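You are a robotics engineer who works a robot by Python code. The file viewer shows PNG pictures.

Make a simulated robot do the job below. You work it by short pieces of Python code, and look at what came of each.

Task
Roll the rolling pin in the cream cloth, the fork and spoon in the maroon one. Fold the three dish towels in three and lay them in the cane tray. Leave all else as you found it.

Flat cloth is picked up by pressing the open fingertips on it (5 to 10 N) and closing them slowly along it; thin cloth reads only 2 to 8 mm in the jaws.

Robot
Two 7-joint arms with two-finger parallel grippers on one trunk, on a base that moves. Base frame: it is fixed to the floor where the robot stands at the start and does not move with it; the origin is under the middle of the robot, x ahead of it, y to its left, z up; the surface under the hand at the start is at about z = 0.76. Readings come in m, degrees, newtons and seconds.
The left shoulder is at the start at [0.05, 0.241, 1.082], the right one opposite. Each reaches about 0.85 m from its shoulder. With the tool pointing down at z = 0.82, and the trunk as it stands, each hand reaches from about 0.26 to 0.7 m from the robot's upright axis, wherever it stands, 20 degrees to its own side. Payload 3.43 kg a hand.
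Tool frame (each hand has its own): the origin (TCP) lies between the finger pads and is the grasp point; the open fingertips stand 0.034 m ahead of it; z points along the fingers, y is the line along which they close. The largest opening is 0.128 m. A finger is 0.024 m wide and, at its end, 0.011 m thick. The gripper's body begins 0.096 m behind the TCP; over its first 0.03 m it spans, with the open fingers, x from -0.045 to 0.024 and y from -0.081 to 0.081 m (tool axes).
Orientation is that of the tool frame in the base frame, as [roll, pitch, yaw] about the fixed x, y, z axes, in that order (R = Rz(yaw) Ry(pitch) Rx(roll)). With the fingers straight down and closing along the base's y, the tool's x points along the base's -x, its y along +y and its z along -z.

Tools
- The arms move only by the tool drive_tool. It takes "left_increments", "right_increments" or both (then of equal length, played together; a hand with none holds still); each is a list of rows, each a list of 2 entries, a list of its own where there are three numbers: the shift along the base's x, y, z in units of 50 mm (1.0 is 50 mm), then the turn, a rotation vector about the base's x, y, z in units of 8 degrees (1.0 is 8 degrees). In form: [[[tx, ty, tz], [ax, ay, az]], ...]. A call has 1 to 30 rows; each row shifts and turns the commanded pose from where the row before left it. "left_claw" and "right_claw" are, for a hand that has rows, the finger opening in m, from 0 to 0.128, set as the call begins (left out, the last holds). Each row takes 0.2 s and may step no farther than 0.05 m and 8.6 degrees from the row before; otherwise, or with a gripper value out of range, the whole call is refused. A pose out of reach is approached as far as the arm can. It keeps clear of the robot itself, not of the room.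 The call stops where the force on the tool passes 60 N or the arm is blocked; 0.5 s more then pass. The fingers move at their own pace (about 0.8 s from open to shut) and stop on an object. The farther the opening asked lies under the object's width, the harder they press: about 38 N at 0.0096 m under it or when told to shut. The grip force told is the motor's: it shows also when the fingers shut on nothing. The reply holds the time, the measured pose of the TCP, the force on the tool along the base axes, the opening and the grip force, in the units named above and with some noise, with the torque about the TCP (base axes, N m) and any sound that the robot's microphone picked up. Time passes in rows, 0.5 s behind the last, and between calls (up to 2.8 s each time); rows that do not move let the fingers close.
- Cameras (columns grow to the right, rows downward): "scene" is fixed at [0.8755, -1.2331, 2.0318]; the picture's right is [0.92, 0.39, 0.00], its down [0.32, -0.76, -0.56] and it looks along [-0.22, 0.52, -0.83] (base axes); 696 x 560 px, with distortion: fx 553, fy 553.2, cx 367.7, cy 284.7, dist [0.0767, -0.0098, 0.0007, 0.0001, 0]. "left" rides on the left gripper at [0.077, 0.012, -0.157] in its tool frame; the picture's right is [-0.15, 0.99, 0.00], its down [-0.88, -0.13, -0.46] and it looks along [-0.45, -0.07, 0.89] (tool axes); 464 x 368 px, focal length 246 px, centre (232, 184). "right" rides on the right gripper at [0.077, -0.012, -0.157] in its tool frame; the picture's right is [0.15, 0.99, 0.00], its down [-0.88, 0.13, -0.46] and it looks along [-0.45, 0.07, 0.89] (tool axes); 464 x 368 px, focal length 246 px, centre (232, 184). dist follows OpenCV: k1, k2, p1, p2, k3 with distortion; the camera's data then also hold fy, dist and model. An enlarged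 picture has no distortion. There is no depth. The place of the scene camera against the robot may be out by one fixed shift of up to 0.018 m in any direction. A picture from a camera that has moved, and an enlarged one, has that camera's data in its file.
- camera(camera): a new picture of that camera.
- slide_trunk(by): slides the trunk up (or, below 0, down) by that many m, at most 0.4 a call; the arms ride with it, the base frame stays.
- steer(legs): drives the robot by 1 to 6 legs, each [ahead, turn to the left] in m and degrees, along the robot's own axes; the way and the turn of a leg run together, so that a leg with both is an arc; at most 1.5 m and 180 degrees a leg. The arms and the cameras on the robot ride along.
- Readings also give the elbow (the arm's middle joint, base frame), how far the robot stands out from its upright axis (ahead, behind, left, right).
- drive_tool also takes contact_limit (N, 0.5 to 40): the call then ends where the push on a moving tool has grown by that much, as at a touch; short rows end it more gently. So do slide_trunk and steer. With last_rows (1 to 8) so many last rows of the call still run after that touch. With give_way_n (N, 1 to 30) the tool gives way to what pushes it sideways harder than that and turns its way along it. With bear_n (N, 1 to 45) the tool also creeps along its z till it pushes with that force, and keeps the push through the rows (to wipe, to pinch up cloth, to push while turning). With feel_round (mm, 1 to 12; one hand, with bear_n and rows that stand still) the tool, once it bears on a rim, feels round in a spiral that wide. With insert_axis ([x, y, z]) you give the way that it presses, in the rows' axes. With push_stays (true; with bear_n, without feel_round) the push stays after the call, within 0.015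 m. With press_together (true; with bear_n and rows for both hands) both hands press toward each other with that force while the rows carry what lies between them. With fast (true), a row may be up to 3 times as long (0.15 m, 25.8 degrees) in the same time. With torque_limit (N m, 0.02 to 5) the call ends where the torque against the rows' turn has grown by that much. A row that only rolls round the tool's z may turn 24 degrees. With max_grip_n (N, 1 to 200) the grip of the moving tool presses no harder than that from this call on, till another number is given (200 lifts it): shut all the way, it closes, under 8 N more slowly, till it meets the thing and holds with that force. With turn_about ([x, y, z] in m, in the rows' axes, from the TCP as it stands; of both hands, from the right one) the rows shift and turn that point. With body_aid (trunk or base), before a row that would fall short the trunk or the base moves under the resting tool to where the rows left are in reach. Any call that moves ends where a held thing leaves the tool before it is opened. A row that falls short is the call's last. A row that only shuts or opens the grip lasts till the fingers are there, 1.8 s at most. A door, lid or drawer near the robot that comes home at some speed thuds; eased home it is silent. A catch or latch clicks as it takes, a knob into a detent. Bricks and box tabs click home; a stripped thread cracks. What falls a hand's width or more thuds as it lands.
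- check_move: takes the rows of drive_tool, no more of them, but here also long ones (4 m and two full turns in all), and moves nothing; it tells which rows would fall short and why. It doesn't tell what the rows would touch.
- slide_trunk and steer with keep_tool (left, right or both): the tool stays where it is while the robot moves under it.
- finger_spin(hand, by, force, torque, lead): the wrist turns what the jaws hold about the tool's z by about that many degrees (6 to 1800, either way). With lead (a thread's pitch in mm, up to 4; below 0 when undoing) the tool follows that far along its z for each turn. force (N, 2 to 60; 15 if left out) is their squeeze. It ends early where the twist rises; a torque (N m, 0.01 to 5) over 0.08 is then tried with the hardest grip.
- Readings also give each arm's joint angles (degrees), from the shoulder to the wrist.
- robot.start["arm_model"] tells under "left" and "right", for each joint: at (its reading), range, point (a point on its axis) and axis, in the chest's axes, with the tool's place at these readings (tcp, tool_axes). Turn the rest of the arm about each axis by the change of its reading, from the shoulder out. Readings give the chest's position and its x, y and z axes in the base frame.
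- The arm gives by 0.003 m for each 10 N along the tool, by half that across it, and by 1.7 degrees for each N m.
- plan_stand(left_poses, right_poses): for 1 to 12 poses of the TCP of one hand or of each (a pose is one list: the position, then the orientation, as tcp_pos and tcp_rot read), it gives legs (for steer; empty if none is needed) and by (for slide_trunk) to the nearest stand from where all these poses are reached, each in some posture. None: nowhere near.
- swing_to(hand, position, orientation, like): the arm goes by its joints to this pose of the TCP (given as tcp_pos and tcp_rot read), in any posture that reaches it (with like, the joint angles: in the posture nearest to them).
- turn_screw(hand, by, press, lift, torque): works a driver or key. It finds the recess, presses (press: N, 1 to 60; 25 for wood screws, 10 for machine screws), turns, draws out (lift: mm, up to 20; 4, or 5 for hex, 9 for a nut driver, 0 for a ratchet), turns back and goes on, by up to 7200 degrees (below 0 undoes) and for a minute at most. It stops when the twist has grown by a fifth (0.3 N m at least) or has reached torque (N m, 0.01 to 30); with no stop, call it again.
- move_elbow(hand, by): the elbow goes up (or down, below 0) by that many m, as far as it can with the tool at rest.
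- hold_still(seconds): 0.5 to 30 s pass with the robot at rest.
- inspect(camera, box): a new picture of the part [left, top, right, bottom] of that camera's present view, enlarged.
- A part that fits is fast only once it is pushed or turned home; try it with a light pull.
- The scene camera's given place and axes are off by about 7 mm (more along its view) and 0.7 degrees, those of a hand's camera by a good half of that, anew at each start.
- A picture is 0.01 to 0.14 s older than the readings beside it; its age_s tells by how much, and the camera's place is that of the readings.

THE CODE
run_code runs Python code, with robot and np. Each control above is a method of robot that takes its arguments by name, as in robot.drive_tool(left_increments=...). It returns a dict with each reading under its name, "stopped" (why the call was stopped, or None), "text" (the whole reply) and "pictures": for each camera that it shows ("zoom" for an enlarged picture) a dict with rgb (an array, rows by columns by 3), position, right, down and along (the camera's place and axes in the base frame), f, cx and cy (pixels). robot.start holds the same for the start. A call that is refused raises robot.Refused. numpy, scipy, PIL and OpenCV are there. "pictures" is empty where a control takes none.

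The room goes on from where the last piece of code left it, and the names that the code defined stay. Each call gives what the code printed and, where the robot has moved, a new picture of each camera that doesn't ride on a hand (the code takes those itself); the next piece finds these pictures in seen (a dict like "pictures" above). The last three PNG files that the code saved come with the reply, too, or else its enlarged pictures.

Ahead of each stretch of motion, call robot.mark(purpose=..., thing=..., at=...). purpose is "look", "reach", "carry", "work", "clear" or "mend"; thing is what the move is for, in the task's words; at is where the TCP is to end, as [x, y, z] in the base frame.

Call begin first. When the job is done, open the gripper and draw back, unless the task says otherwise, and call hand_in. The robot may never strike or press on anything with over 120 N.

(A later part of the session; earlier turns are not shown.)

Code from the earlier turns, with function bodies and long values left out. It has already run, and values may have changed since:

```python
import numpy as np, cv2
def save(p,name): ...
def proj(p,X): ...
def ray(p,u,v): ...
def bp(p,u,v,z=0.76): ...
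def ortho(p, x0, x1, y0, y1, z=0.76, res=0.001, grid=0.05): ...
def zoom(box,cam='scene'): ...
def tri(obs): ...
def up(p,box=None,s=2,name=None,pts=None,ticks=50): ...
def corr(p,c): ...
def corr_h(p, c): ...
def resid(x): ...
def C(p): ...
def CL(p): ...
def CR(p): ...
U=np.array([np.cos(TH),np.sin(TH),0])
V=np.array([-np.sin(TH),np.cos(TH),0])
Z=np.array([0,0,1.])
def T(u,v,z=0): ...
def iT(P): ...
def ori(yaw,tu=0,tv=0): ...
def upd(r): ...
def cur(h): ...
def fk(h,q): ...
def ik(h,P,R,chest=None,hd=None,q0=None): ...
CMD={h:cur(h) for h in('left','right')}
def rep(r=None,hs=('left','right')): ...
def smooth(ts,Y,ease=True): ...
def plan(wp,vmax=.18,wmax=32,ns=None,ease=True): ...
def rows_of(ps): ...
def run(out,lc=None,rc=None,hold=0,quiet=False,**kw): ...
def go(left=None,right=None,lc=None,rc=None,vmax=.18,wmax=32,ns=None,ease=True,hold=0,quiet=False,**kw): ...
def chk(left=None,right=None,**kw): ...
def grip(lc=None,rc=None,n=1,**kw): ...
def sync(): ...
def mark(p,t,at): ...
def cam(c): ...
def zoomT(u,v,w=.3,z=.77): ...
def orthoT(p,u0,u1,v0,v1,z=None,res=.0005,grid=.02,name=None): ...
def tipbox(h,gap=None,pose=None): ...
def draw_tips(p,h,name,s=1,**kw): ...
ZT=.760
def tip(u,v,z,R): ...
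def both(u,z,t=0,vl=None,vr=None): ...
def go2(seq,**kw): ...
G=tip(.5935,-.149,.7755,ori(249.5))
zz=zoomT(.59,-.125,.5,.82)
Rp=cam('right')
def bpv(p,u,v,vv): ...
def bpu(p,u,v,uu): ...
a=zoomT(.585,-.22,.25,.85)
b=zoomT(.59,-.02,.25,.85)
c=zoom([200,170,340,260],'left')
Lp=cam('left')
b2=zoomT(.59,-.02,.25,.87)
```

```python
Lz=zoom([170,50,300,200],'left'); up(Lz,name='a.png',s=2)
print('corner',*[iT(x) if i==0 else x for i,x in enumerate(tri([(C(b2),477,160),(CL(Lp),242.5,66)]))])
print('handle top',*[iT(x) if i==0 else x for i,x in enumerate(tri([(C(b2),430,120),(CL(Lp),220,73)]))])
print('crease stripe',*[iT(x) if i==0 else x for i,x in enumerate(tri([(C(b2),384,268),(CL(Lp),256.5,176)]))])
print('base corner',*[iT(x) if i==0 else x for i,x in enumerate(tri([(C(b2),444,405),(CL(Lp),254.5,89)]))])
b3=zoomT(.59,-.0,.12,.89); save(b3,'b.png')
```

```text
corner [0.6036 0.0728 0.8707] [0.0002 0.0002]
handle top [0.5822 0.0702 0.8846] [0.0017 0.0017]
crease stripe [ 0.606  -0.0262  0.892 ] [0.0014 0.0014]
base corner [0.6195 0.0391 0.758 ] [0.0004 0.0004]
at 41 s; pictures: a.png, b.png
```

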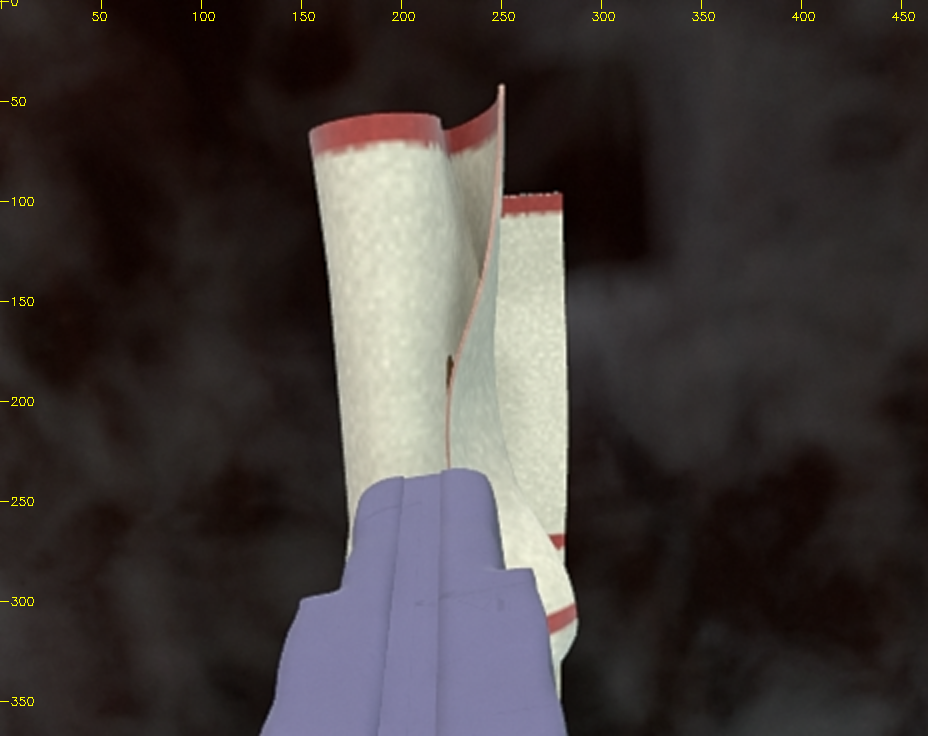

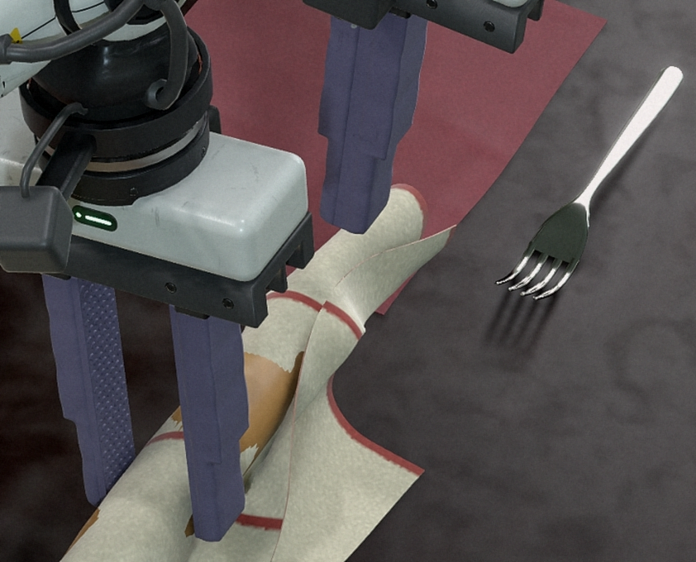

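```python
def match_curve(pa,ptsa,pb,ptsb):
    B=np.array(ptsb,float); t=np.linspace(0,len(B)-1,60*len(B)); Bd=np.c_[np.interp(t,range(len(B)),B[:,0]),np.interp(t,range(len(B)),B[:,1])]
    for q in ptsa:
        best=min((tri([(pa,*q),(pb,*b)]) for b in Bd),key=lambda x:x[1][0]); print(q,iT(best[0]),best[1][0].round(4))
match_curve(CL(Lz),[(250,43),(247,100),(240,135),(226,180),(224,230)],C(b3),[(453,227),(420,240),(385,251),(355,268),(335,285),(325,305),(308,340)])
print('hem at stripe',iT(bpv(C(b3),326,304,-.026)),'top',iT(bpv(C(b3),290,293,-.026)))
```

```text
(250, 43) [0.6031 0.0715 0.8707] 0.0005
(247, 100) [0.5998 0.0533 0.8786] 0.0
(240, 135) [0.5957 0.042  0.8817] 0.0
(226, 180) [0.5882 0.0266 0.8837] 0.0
(224, 230) [0.5849 0.0086 0.888 ] 0.0
hem at stripe [ 0.5894 -0.026   0.8996] top [ 0.5728 -0.026   0.8973]
at 41 s; pictures: none, as the robot has not moved
```

```python
o=ori(90)
go(left=[(tip(.596,.043,.892,o),o),(tip(.603,.043,.880,o),o),(tip(.614,.040,.868,o),o),(tip(.613,.036,.836,o),o)],ns=[5,2,2,4]); sync()
Lp=cam('left'); up(Lp,name='a.png')
b2=zoomT(.59,-.02,.25,.87); save(b2,'b.png')
```

```text
left uvz [0.6134 0.0358 0.8705] x [-0.  1. -0.] z [ 0. -0. -1.] F [ 0.8  0.1 -1.3] gap 0.0 gf 14.3 q [100.2, 7.7, -102.7, 64.4, 104.2, -84.2, -35.2]
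t 44.0 ["left joints allow a turn about the tool's z of: [130.0, -210.0]"]
at 44 s; pictures: scene, a.png, b.png
```

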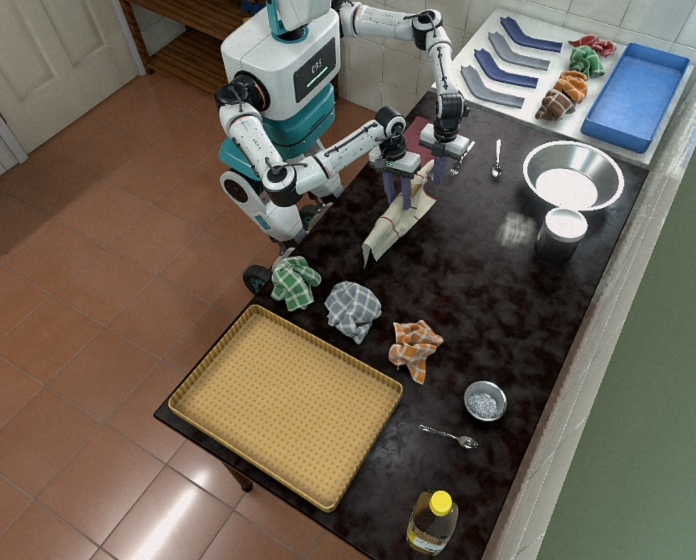

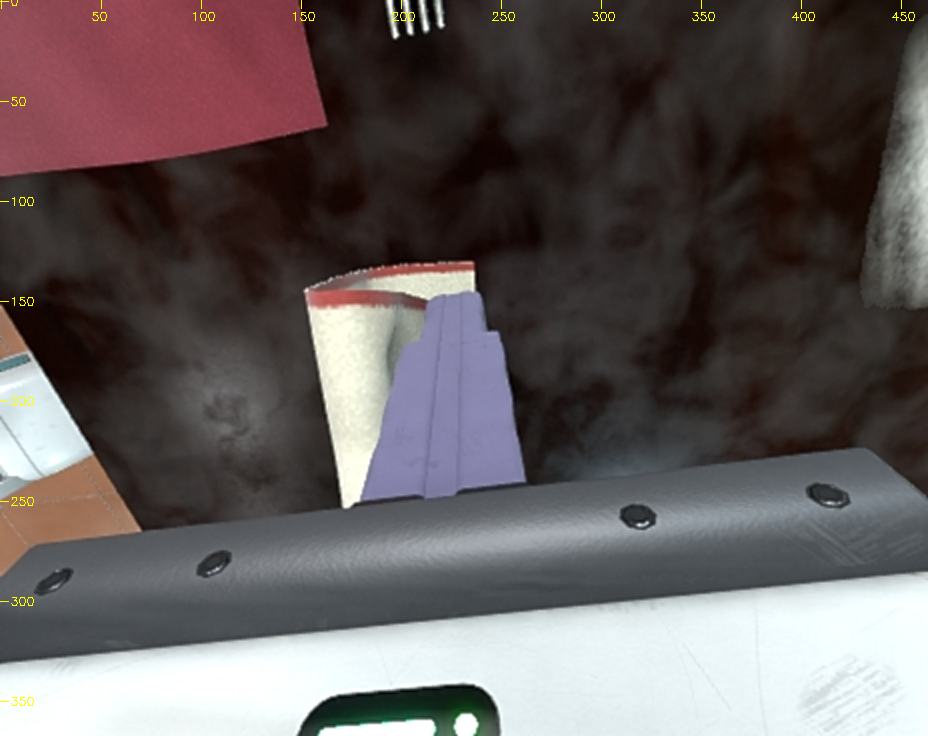

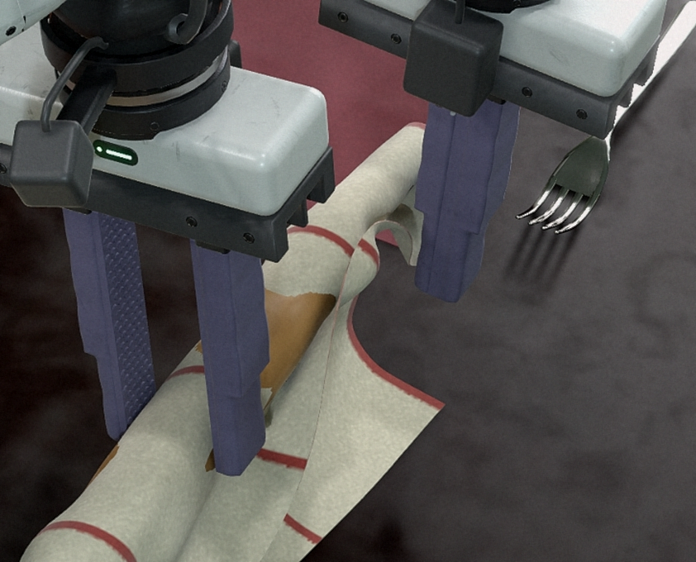

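```python
b3=zoomT(.60,-.03,.12,.88); up(C(b3),name='a.png',s=2)
for q in [(362,242),(380,260),(335,305),(378,224),(415,262)]: print(q,[iT(bpv(C(b2),*q,vv)) for vv in(-.05,-.026,0)])
W=[(tip(.622,.03,.88,o),o),(tip(.606,-.005,.915,o),o),(tip(.606,-.02,.905,o),o),(tip(.618,-.02,.885,o),o),(tip(.614,-.02,.845,o),o)]
chk(left=W,ns=[3,3,2,3,4])
```

```text
(362, 242) [array([ 0.6062, -0.05  ,  0.9263]), array([ 0.5963, -0.026 ,  0.9011]), array([ 0.5856, -0.    ,  0.8738])]
(380, 260) [array([ 0.615 , -0.05  ,  0.9208]), array([ 0.6053, -0.026 ,  0.8955]), array([ 0.5948, -0.    ,  0.8681])]
(335, 305) [array([ 0.598 , -0.05  ,  0.8864]), array([ 0.5879, -0.026 ,  0.8603]), array([ 0.577, -0.   ,  0.832])]
(378, 224) [array([ 0.612 , -0.05  ,  0.9391]), array([ 0.6023, -0.026 ,  0.9142]), array([0.5917, 0.    , 0.8873])]
(415, 262) [array([ 0.63  , -0.05  ,  0.9275]), array([ 0.6206, -0.026 ,  0.9024]), array([0.6105, 0.    , 0.8751])]
15 rows: every row is in reach
at 44 s; pictures: scene, a.png
```

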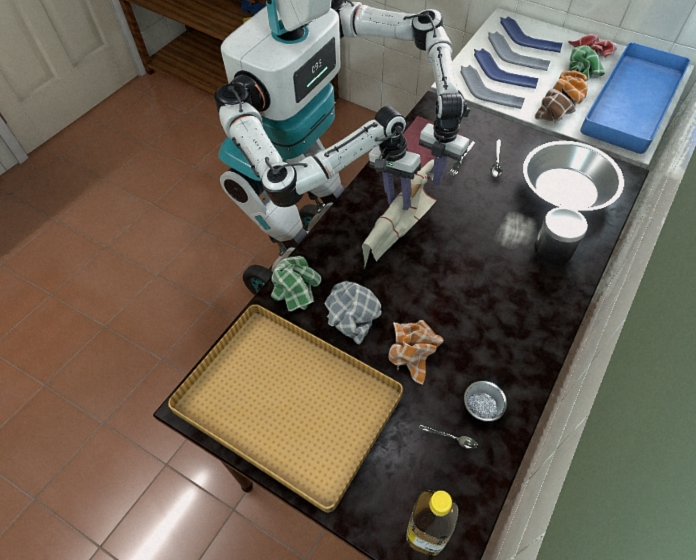

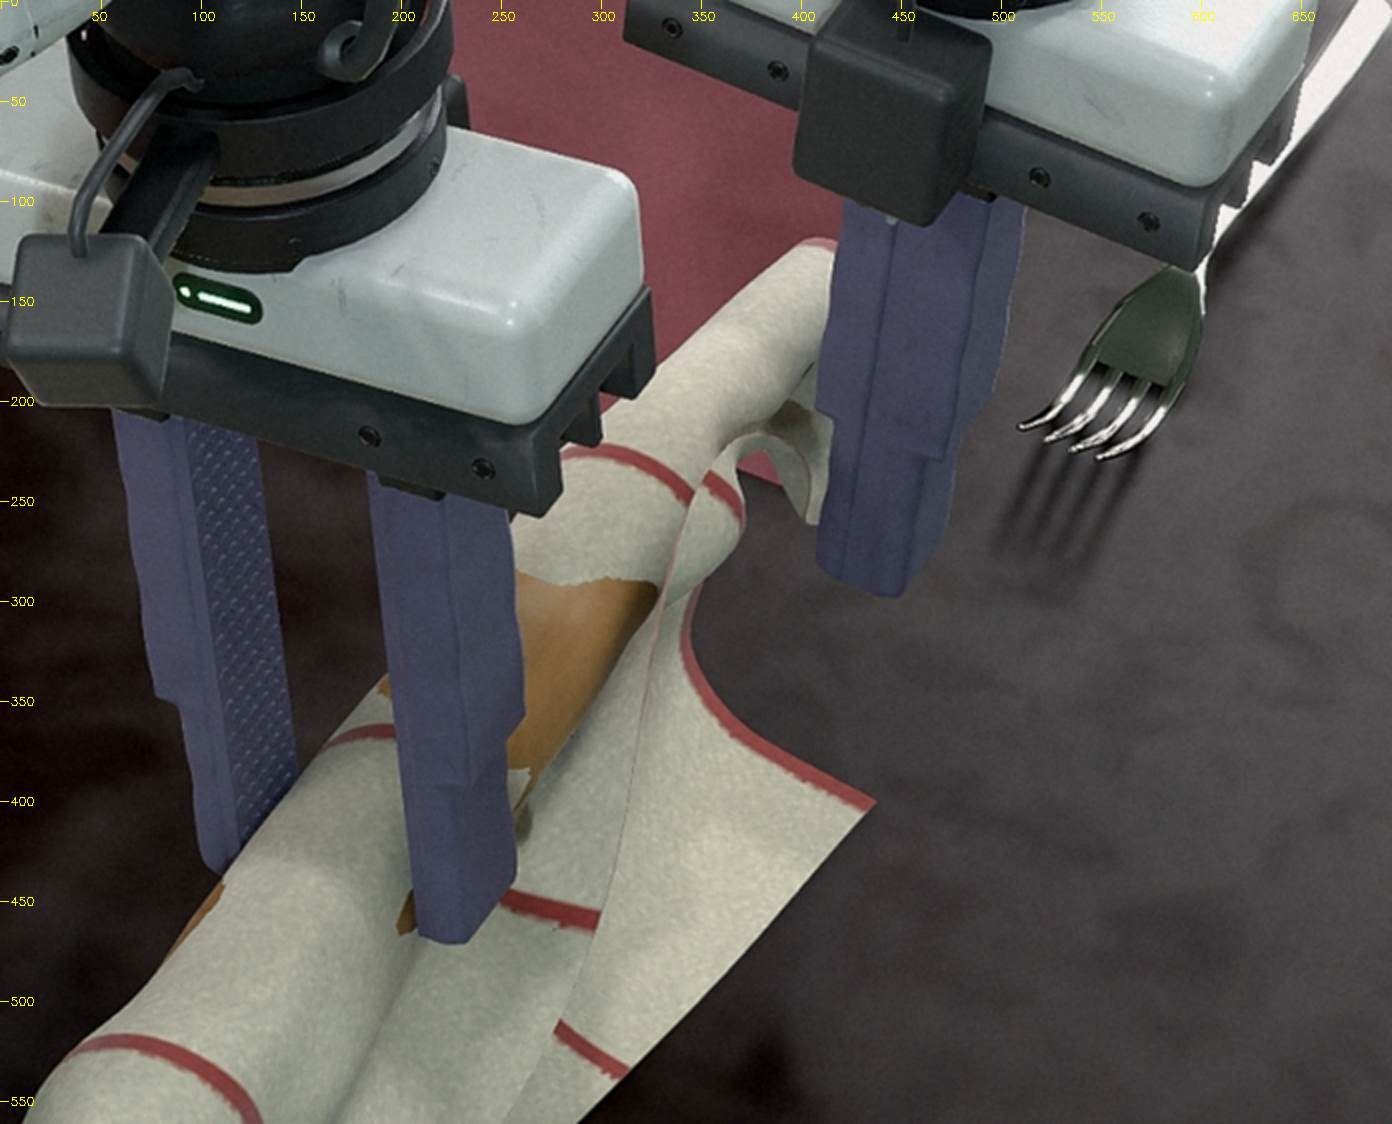

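```python
W=[(tip(.626,.03,.885,o),o),(tip(.604,-.008,.918,o),o),(tip(.599,-.023,.908,o),o),(tip(.604,-.023,.896,o),o),(tip(.615,-.023,.885,o),o),(tip(.613,-.023,.846,o),o)]
go(left=W,ns=[3,3,2,2,2,4]); sync()
b2=zoomT(.59,-.05,.3,.87); save(b2,'b.png')
```

```text
left uvz [ 0.6137 -0.0226  0.8805] x [ 0.  1. -0.] z [-0. -0. -1.] F [1.3 0.5 0.4] gap 0.0 gf 13.4 q [99.9, -3.0, -101.8, 53.1, 105.4, -86.1, -35.8]
t 47.5 ["left joints allow a turn about the tool's z of: [130.0, -210.0]"]
at 48 s; pictures: scene, b.png
```

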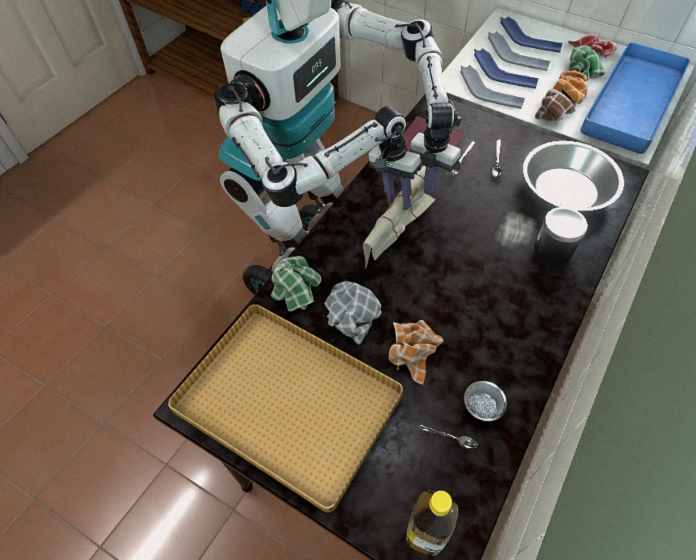

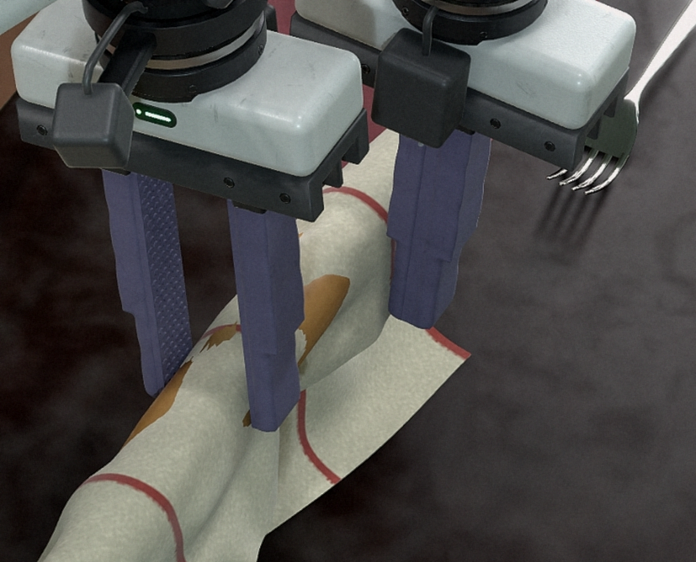

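```python
mark('clear','cream cloth',T(.56,.16,.93))
go(left=[(tip(.628,-.01,.87,o),o),(tip(.61,.06,.915,o),o),(T(.55,.15,.92),o)],vmax=.15); sync()
zz=zoomT(.59,-.125,.46,.84); up(zz,name='a.png',s=2)
Lp=cam('left'); Rp=cam('right')
up(Rp,name='c.png');
```

```text
left uvz [0.549  0.1503 0.9199] x [-0.  1. -0.] z [ 0.01 -0.   -1.  ] F [ 1.3 -0.3 -1.6] gap 0.0 gf 13.5 q [108.5, 32.9, -101.6, 94.3, 104.8, -87.2, -30.4]
t 49.8 ["left joints allow a turn about the tool's z of: [140.0, -220.0]"]
at 50 s; pictures: scene, a.png, c.png
```

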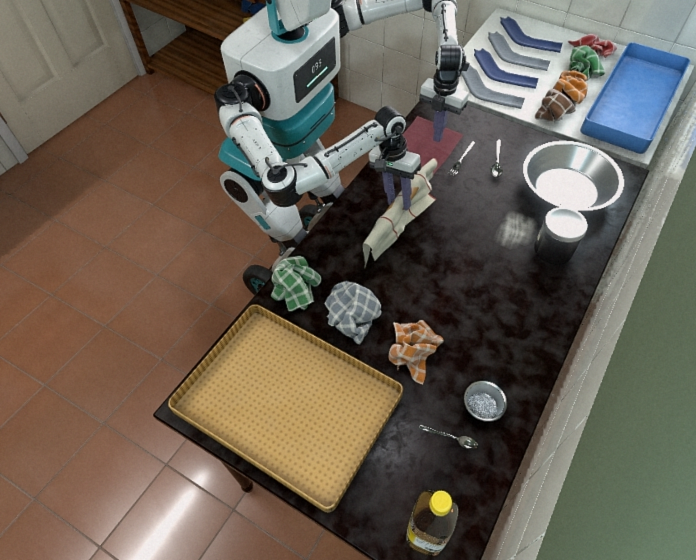

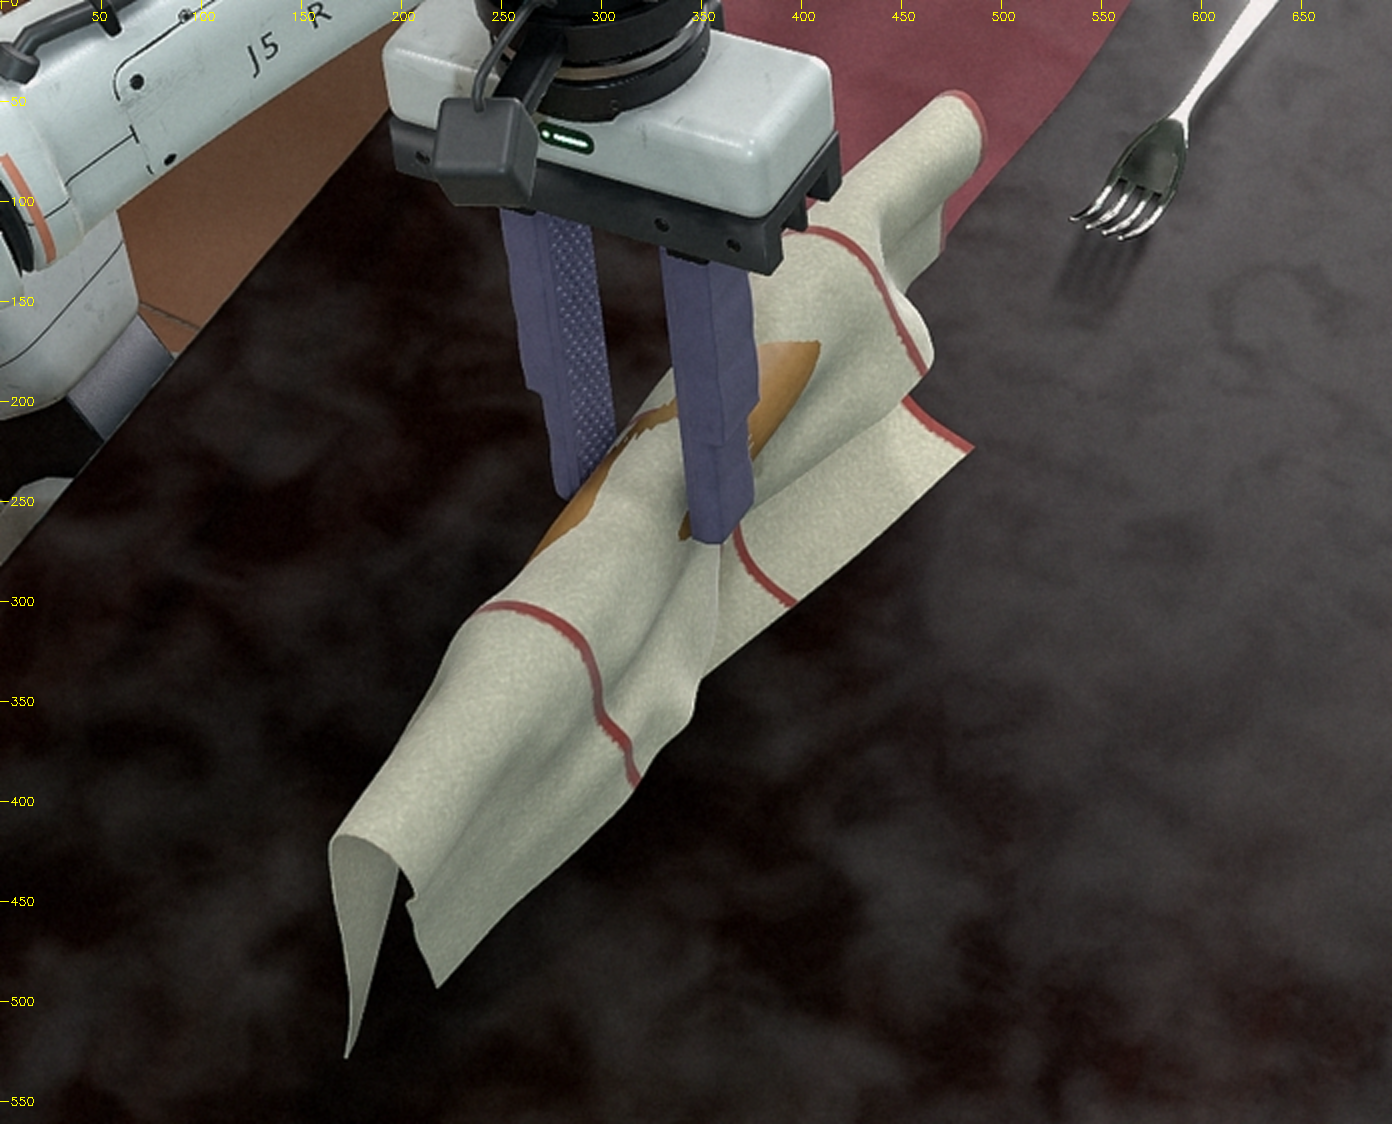

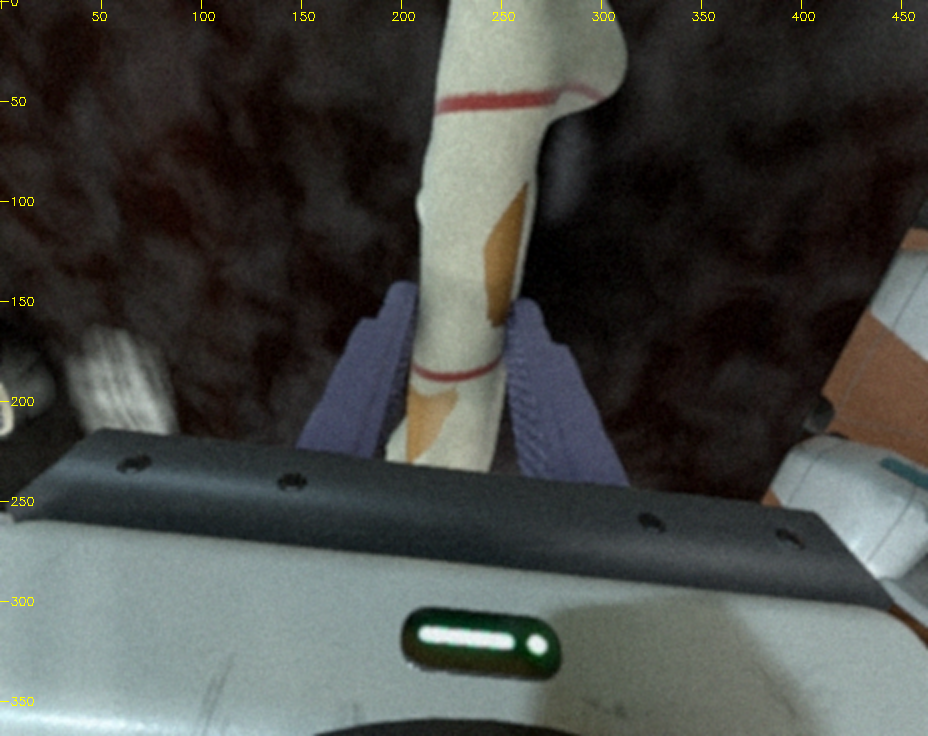

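```python
for nm,(u,v),vv in [('back corner',(173,529),-.32),('front corner',(218,493),-.32),('stripe hem',(319,392),-.225),('mid',(366,258),-.125),('left stripe',(462,187),-.026),('left corner',(470,125),.07)]:
    print(nm,iT(bpv(C(zz),u,v,vv)),iT(bpv(C(zz),u,v,vv+.01)))
print(iT(bp(C(zz),486,224,.761)),iT(bp(C(zz),397,302,.761)))
def ctr(u,h,t,v=-.141):
    R=ori(270,t); return (T(u,v,ZT+h)-R.as_matrix()[:,2]*(.034-.0055),R)
for a in [(.56,.10,22),(.50,.06,35),(.49,.045,35),(.53,.024,-25)]: print(a,ik('right',*ctr(*a)))
```

```text
back corner [ 0.5731 -0.32    0.7802] [ 0.5671 -0.31    0.7643]
front corner [ 0.6051 -0.32    0.8406] [ 0.5995 -0.31    0.8254]
stripe hem [ 0.6222 -0.225   0.8503] [ 0.6174 -0.215   0.8369]
mid [ 0.5997 -0.125   0.8678] [ 0.5952 -0.115   0.8559]
left stripe [ 0.6193 -0.026   0.8564] [ 0.6154 -0.016   0.8454]
left corner [0.5809 0.07   0.8131] [0.577  0.08   0.8027]
[0.6164 0.0382 0.761 ] [ 0.5972 -0.0599  0.761 ]
(0.56, 0.1, 22) (array([ 83.,  41., -77., 117.,  67., -94., -17.]), np.float64(0.0), np.float64(0.0))
(0.5, 0.06, 35) (array([ 72.,  45., -83., 139.,  42., -96.,  -1.]), np.float64(0.0), np.float64(0.0))
(0.49, 0.045, 35) (array([ 70.,  45., -85., 140.,  39., -96.,   1.]), np.float64(0.0), np.float64(0.0))
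(0.53, 0.024, -25) (array([  77.,   22.,  -77.,   66.,   93., -110.,  -44.]), np.float64(0.0), np.float64(0.0))
at 50 s; pictures: none, as the robot has not moved
```

```python
W=[ctr(.535,.092,17),ctr(.49,.05,23),ctr(.468,.0245,24)]
mark('mend','rolling pin in cream cloth',W[-1][0])
go(right=W,vmax=.06); 
zz=zoomT(.52,-.125,.46,.78); up(zz,name='a.png',s=2)
Rp=cam('right'); up(Rp,name='c.png');
```

```text
right uvz [ 0.4562 -0.1415  0.81  ] x [ 0.01 -1.   -0.  ] z [ 0.4   0.01 -0.91] F [-1.5 -0.  -0.6] gap 0.0382 gf 22.4 q [73.3, 45.5, -86.1, 136.3, 52.3, -92.3, -1.1]
t 53.2 ["right joints allow a turn about the tool's z of: [190.0, -200.0]"]
at 53 s; pictures: scene, a.png, c.png
```

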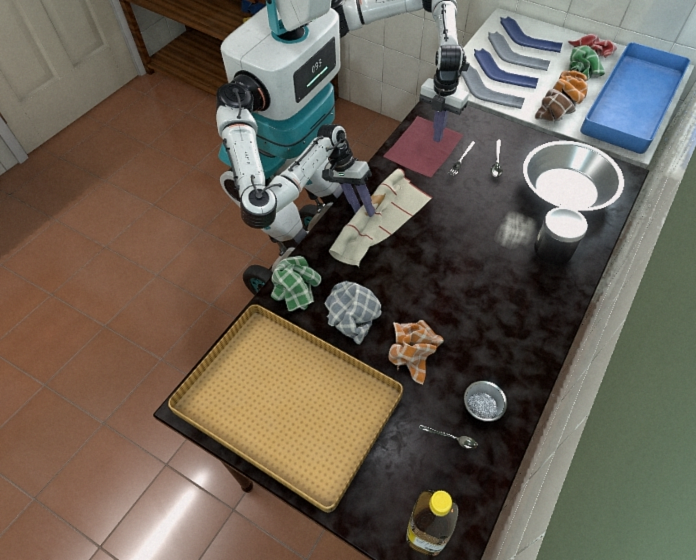

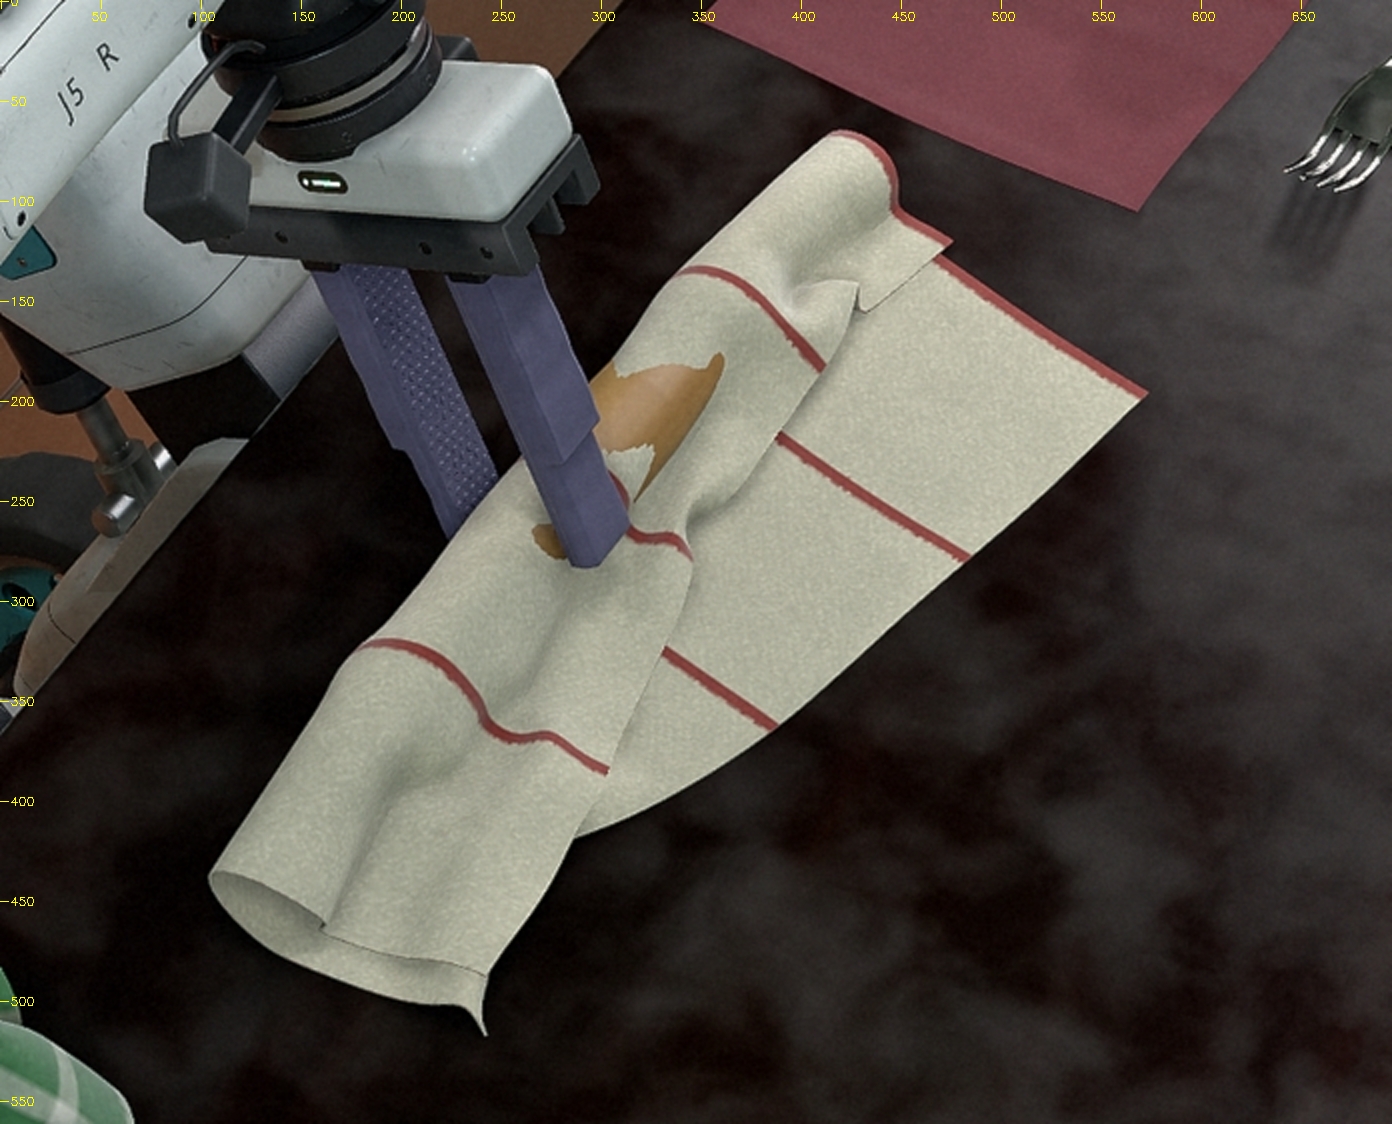

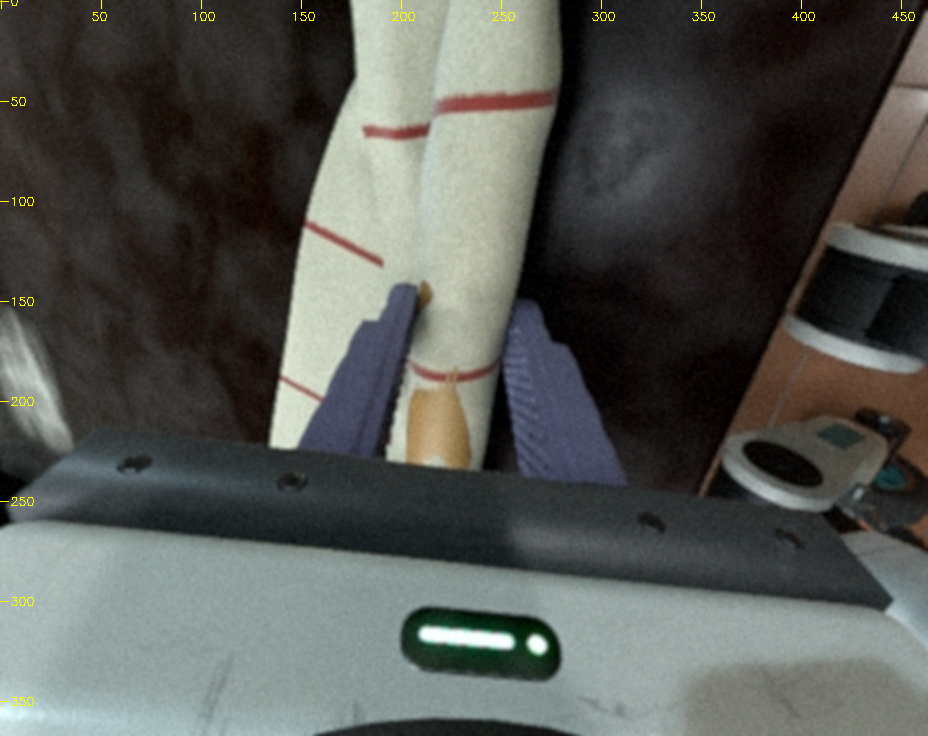

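```python
orthoT(C(zz),.38,.64,-.38,.14,z=.763,name='a.png',res=.0004);
b=zoomT(.50,-.28,.2,.77); save(b,'b.png')
```

```text
at 53 s; pictures: a.png, b.png
```

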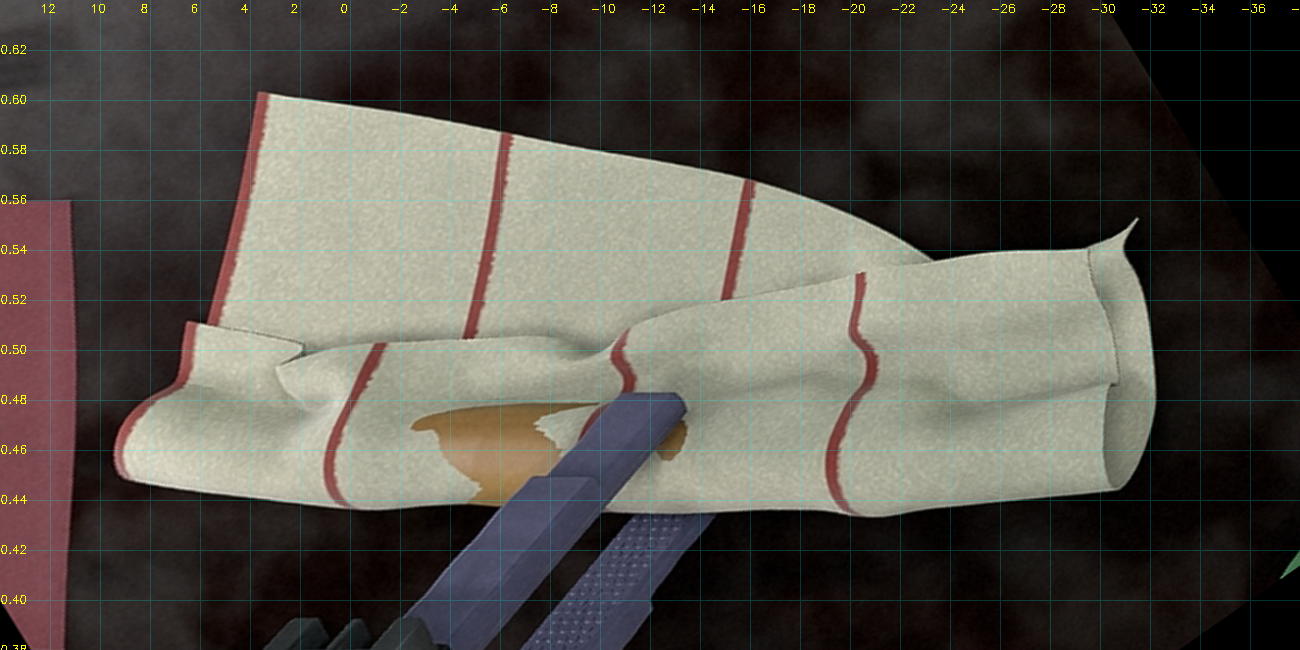

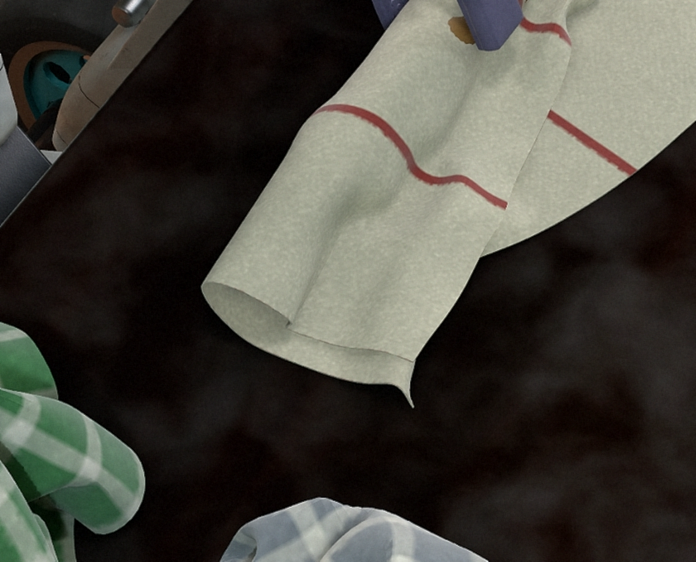

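```python
P,R=ctr(.468,.0225,24)
go(right=[(P,R)],quiet=True)
grip(rc=.05,quiet=True)
ax=R.as_matrix()[:,2]
VL,VR=-.045,-.205
w=both(.468+.0175,.815)
mark('reach','rolling pin in cream cloth',w[1][0])
go(right=[(P-ax*.035,R),(tip(.475,-.19,.825,ori(270,4)),ori(270,4))],left=[(T(.52,.06,.89),None),(tip(.49,-.03,.83,o),None)],lc=.024,vmax=.12,quiet=True); sync(); rep()
zz=zoomT(.50,-.125,.46,.78); 
Lp=cam('left'); Rp=cam('right')
orthoT(CL(Lp),.40,.62,-.16,.10,z=.781,name='a.png',res=.0004)
orthoT(CR(Rp),.40,.62,-.36,-.10,z=.781,name='b.png',res=.0004);
orthoT(C(zz),.38,.64,-.38,.14,z=.781,name='c.png',res=.0004);
```

```text
left uvz [ 0.4899 -0.0308  0.8637] x [-0.  1.  0.] z [ 0.01  0.   -1.  ] F [ 0.   0.6 -1.3] gap 0.0241 gf 0.1 q [102.6, 5.7, -101.4, 89.3, 102.4, -80.3, -8.6]
right uvz [ 0.4731 -0.1901  0.859 ] x [-0.   -1.   -0.01] z [ 0.07  0.01 -1.  ] F [-2.   1.5 -0.2] gap 0.05 gf 0.1 q [80.0, 50.2, -75.9, 119.8, 84.1, -96.9, -21.7]
at 57 s; pictures: scene, a.png, b.png, c.png
```

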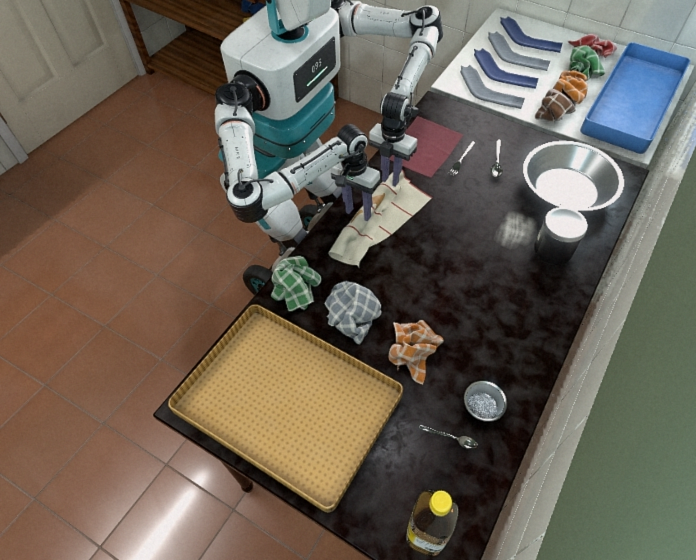

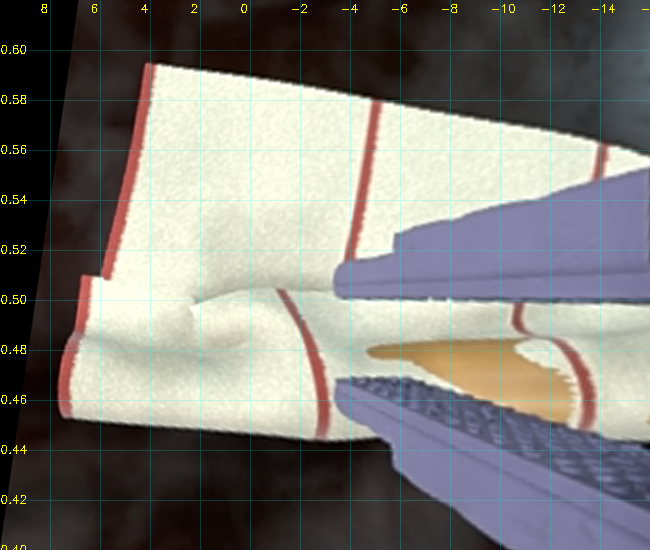

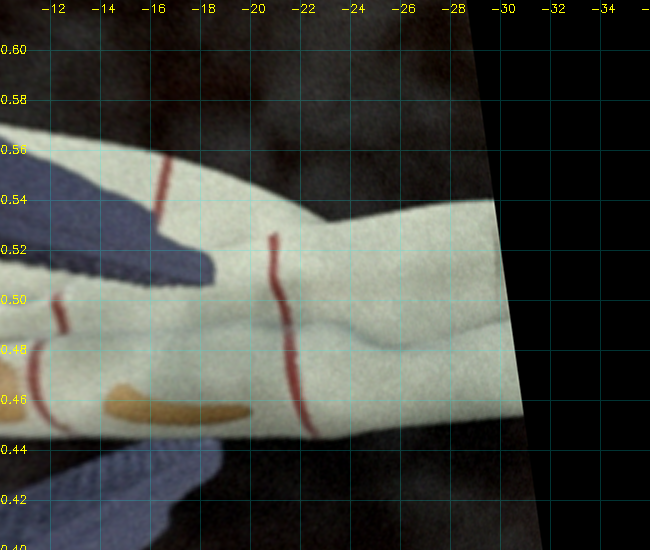

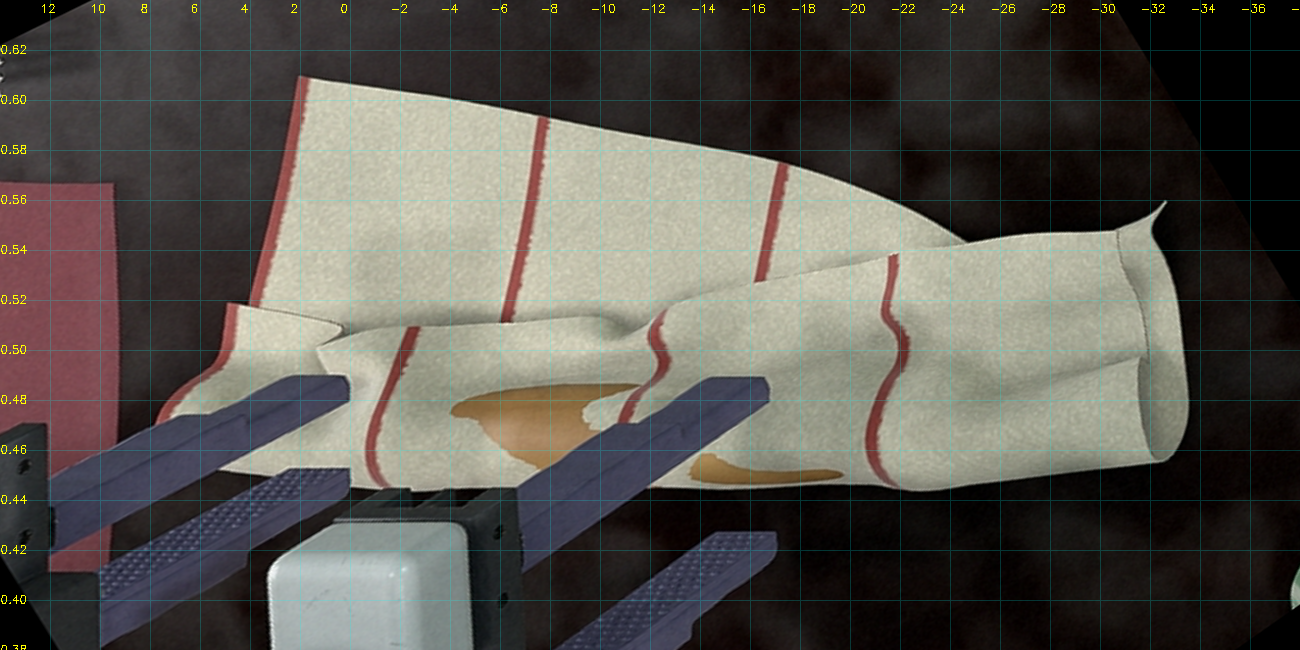

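```python
def rack(d,g,R=.0185,w=.0105):
    """roll angle (0 at d=0, growing as d falls) and dip, for the pin's centre d ahead of the middle of the fingers"""
    s=-np.sign(d); a=abs(d); h=g/2; th=np.arcsin(min(h/R,1))
    if a<=h: psi=np.arcsin((h-a)/R); return s*(th-psi), R*(1-np.cos(psi))
    if a<=h+w: return s*(th+(a-h)/R),0.
    psi=np.arcsin((a-h-w)/R); return s*(th+w/R+psi), R*(1-np.cos(psi))
def stroke(d0,d1,g,speed=.04,r=.0205,R=.0185,hs=('left','right')):
    ds=np.linspace(d0,d1,400); A=np.array([rack(d,g,R) for d in ds]); c=r*(A[:,0]-A[0,0]); f=c-ds+d0; z=-(A[:,1]-A[0,1])
    N=int(np.ceil(abs(f[-1])/speed/.2)); s=np.linspace(0,abs(f[-1]),N+1); zi=np.interp(s,abs(f),z)
    print('pin travel',c[-1].round(4),'finger travel',f[-1].round(4),N)
    return {h:[(CMD[h][0]+U*np.sign(f[-1])*a+Z*b,CMD[h][1]) for a,b in zip(s,zi)] for h in hs}
g=.024; d0=-(g/2+.005)
go2([(.466-d0,.8035)],lc=g,rc=g,ns=[5],quiet=True)
grip(lc=g,rc=g,n=4,bear_n=6)
mark('work','rolling pin in cream cloth',both(.405,.80)[1][0])
run(stroke(d0,g/2+.007,g))
zz=zoomT(.49,-.125,.46,.78); up(zz,name='a.png',s=2)
Lp=cam('left'); Rp=cam('right')
up(Lp,name='b.png'); up(Rp,name='c.png');
```

```text
left uvz [ 0.4836 -0.045   0.833 ] x [ 0.01  1.   -0.  ] z [-0. -0. -1.] F [0.8 0.4 6.1] gap 0.0241 gf 0.1 q [99.9, 3.0, -103.7, 87.8, 100.8, -77.3, -8.0]
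right uvz [ 0.4821 -0.2048  0.8313] x [ 0. -1.  0.] z [ 0.01 -0.   -1.  ] F [-0.6  1.3  0.6] gap 0.0238 gf 0.1 q [77.3, 50.4, -77.5, 114.7, 83.4, -95.8, -26.8]
t 59.3 ["left joints allow a turn about the tool's z of: [160.0, -200.0]", "right joints allow a turn about the tool's z of: [200.0, -140.0]"]
pin travel -0.0422 finger travel -0.0782 10
left uvz [ 0.4052 -0.0465  0.832 ] x [ 0.01  1.   -0.  ] z [ 0. -0. -1.] F [ 1.3 -2.9  4.7] gap 0.0241 gf 0.1 q [102.3, 3.1, -103.6, 103.5, 99.1, -74.8, 7.3]
right uvz [ 0.4037 -0.2055  0.8311] x [-0. -1.  0.] z [ 0.01 -0.   -1.  ] F [0.6 2.  0.8] gap 0.0238 gf 0.1 q [75.0, 57.2, -76.6, 132.1, 84.0, -96.0, -16.3]
t 61.7 ["left joints allow a turn about the tool's z of: [180.0, -180.0]", "right joints allow a turn about the tool's z of: [190.0, -150.0]"]
at 63 s; pictures: scene, a.png, b.png, c.png
```

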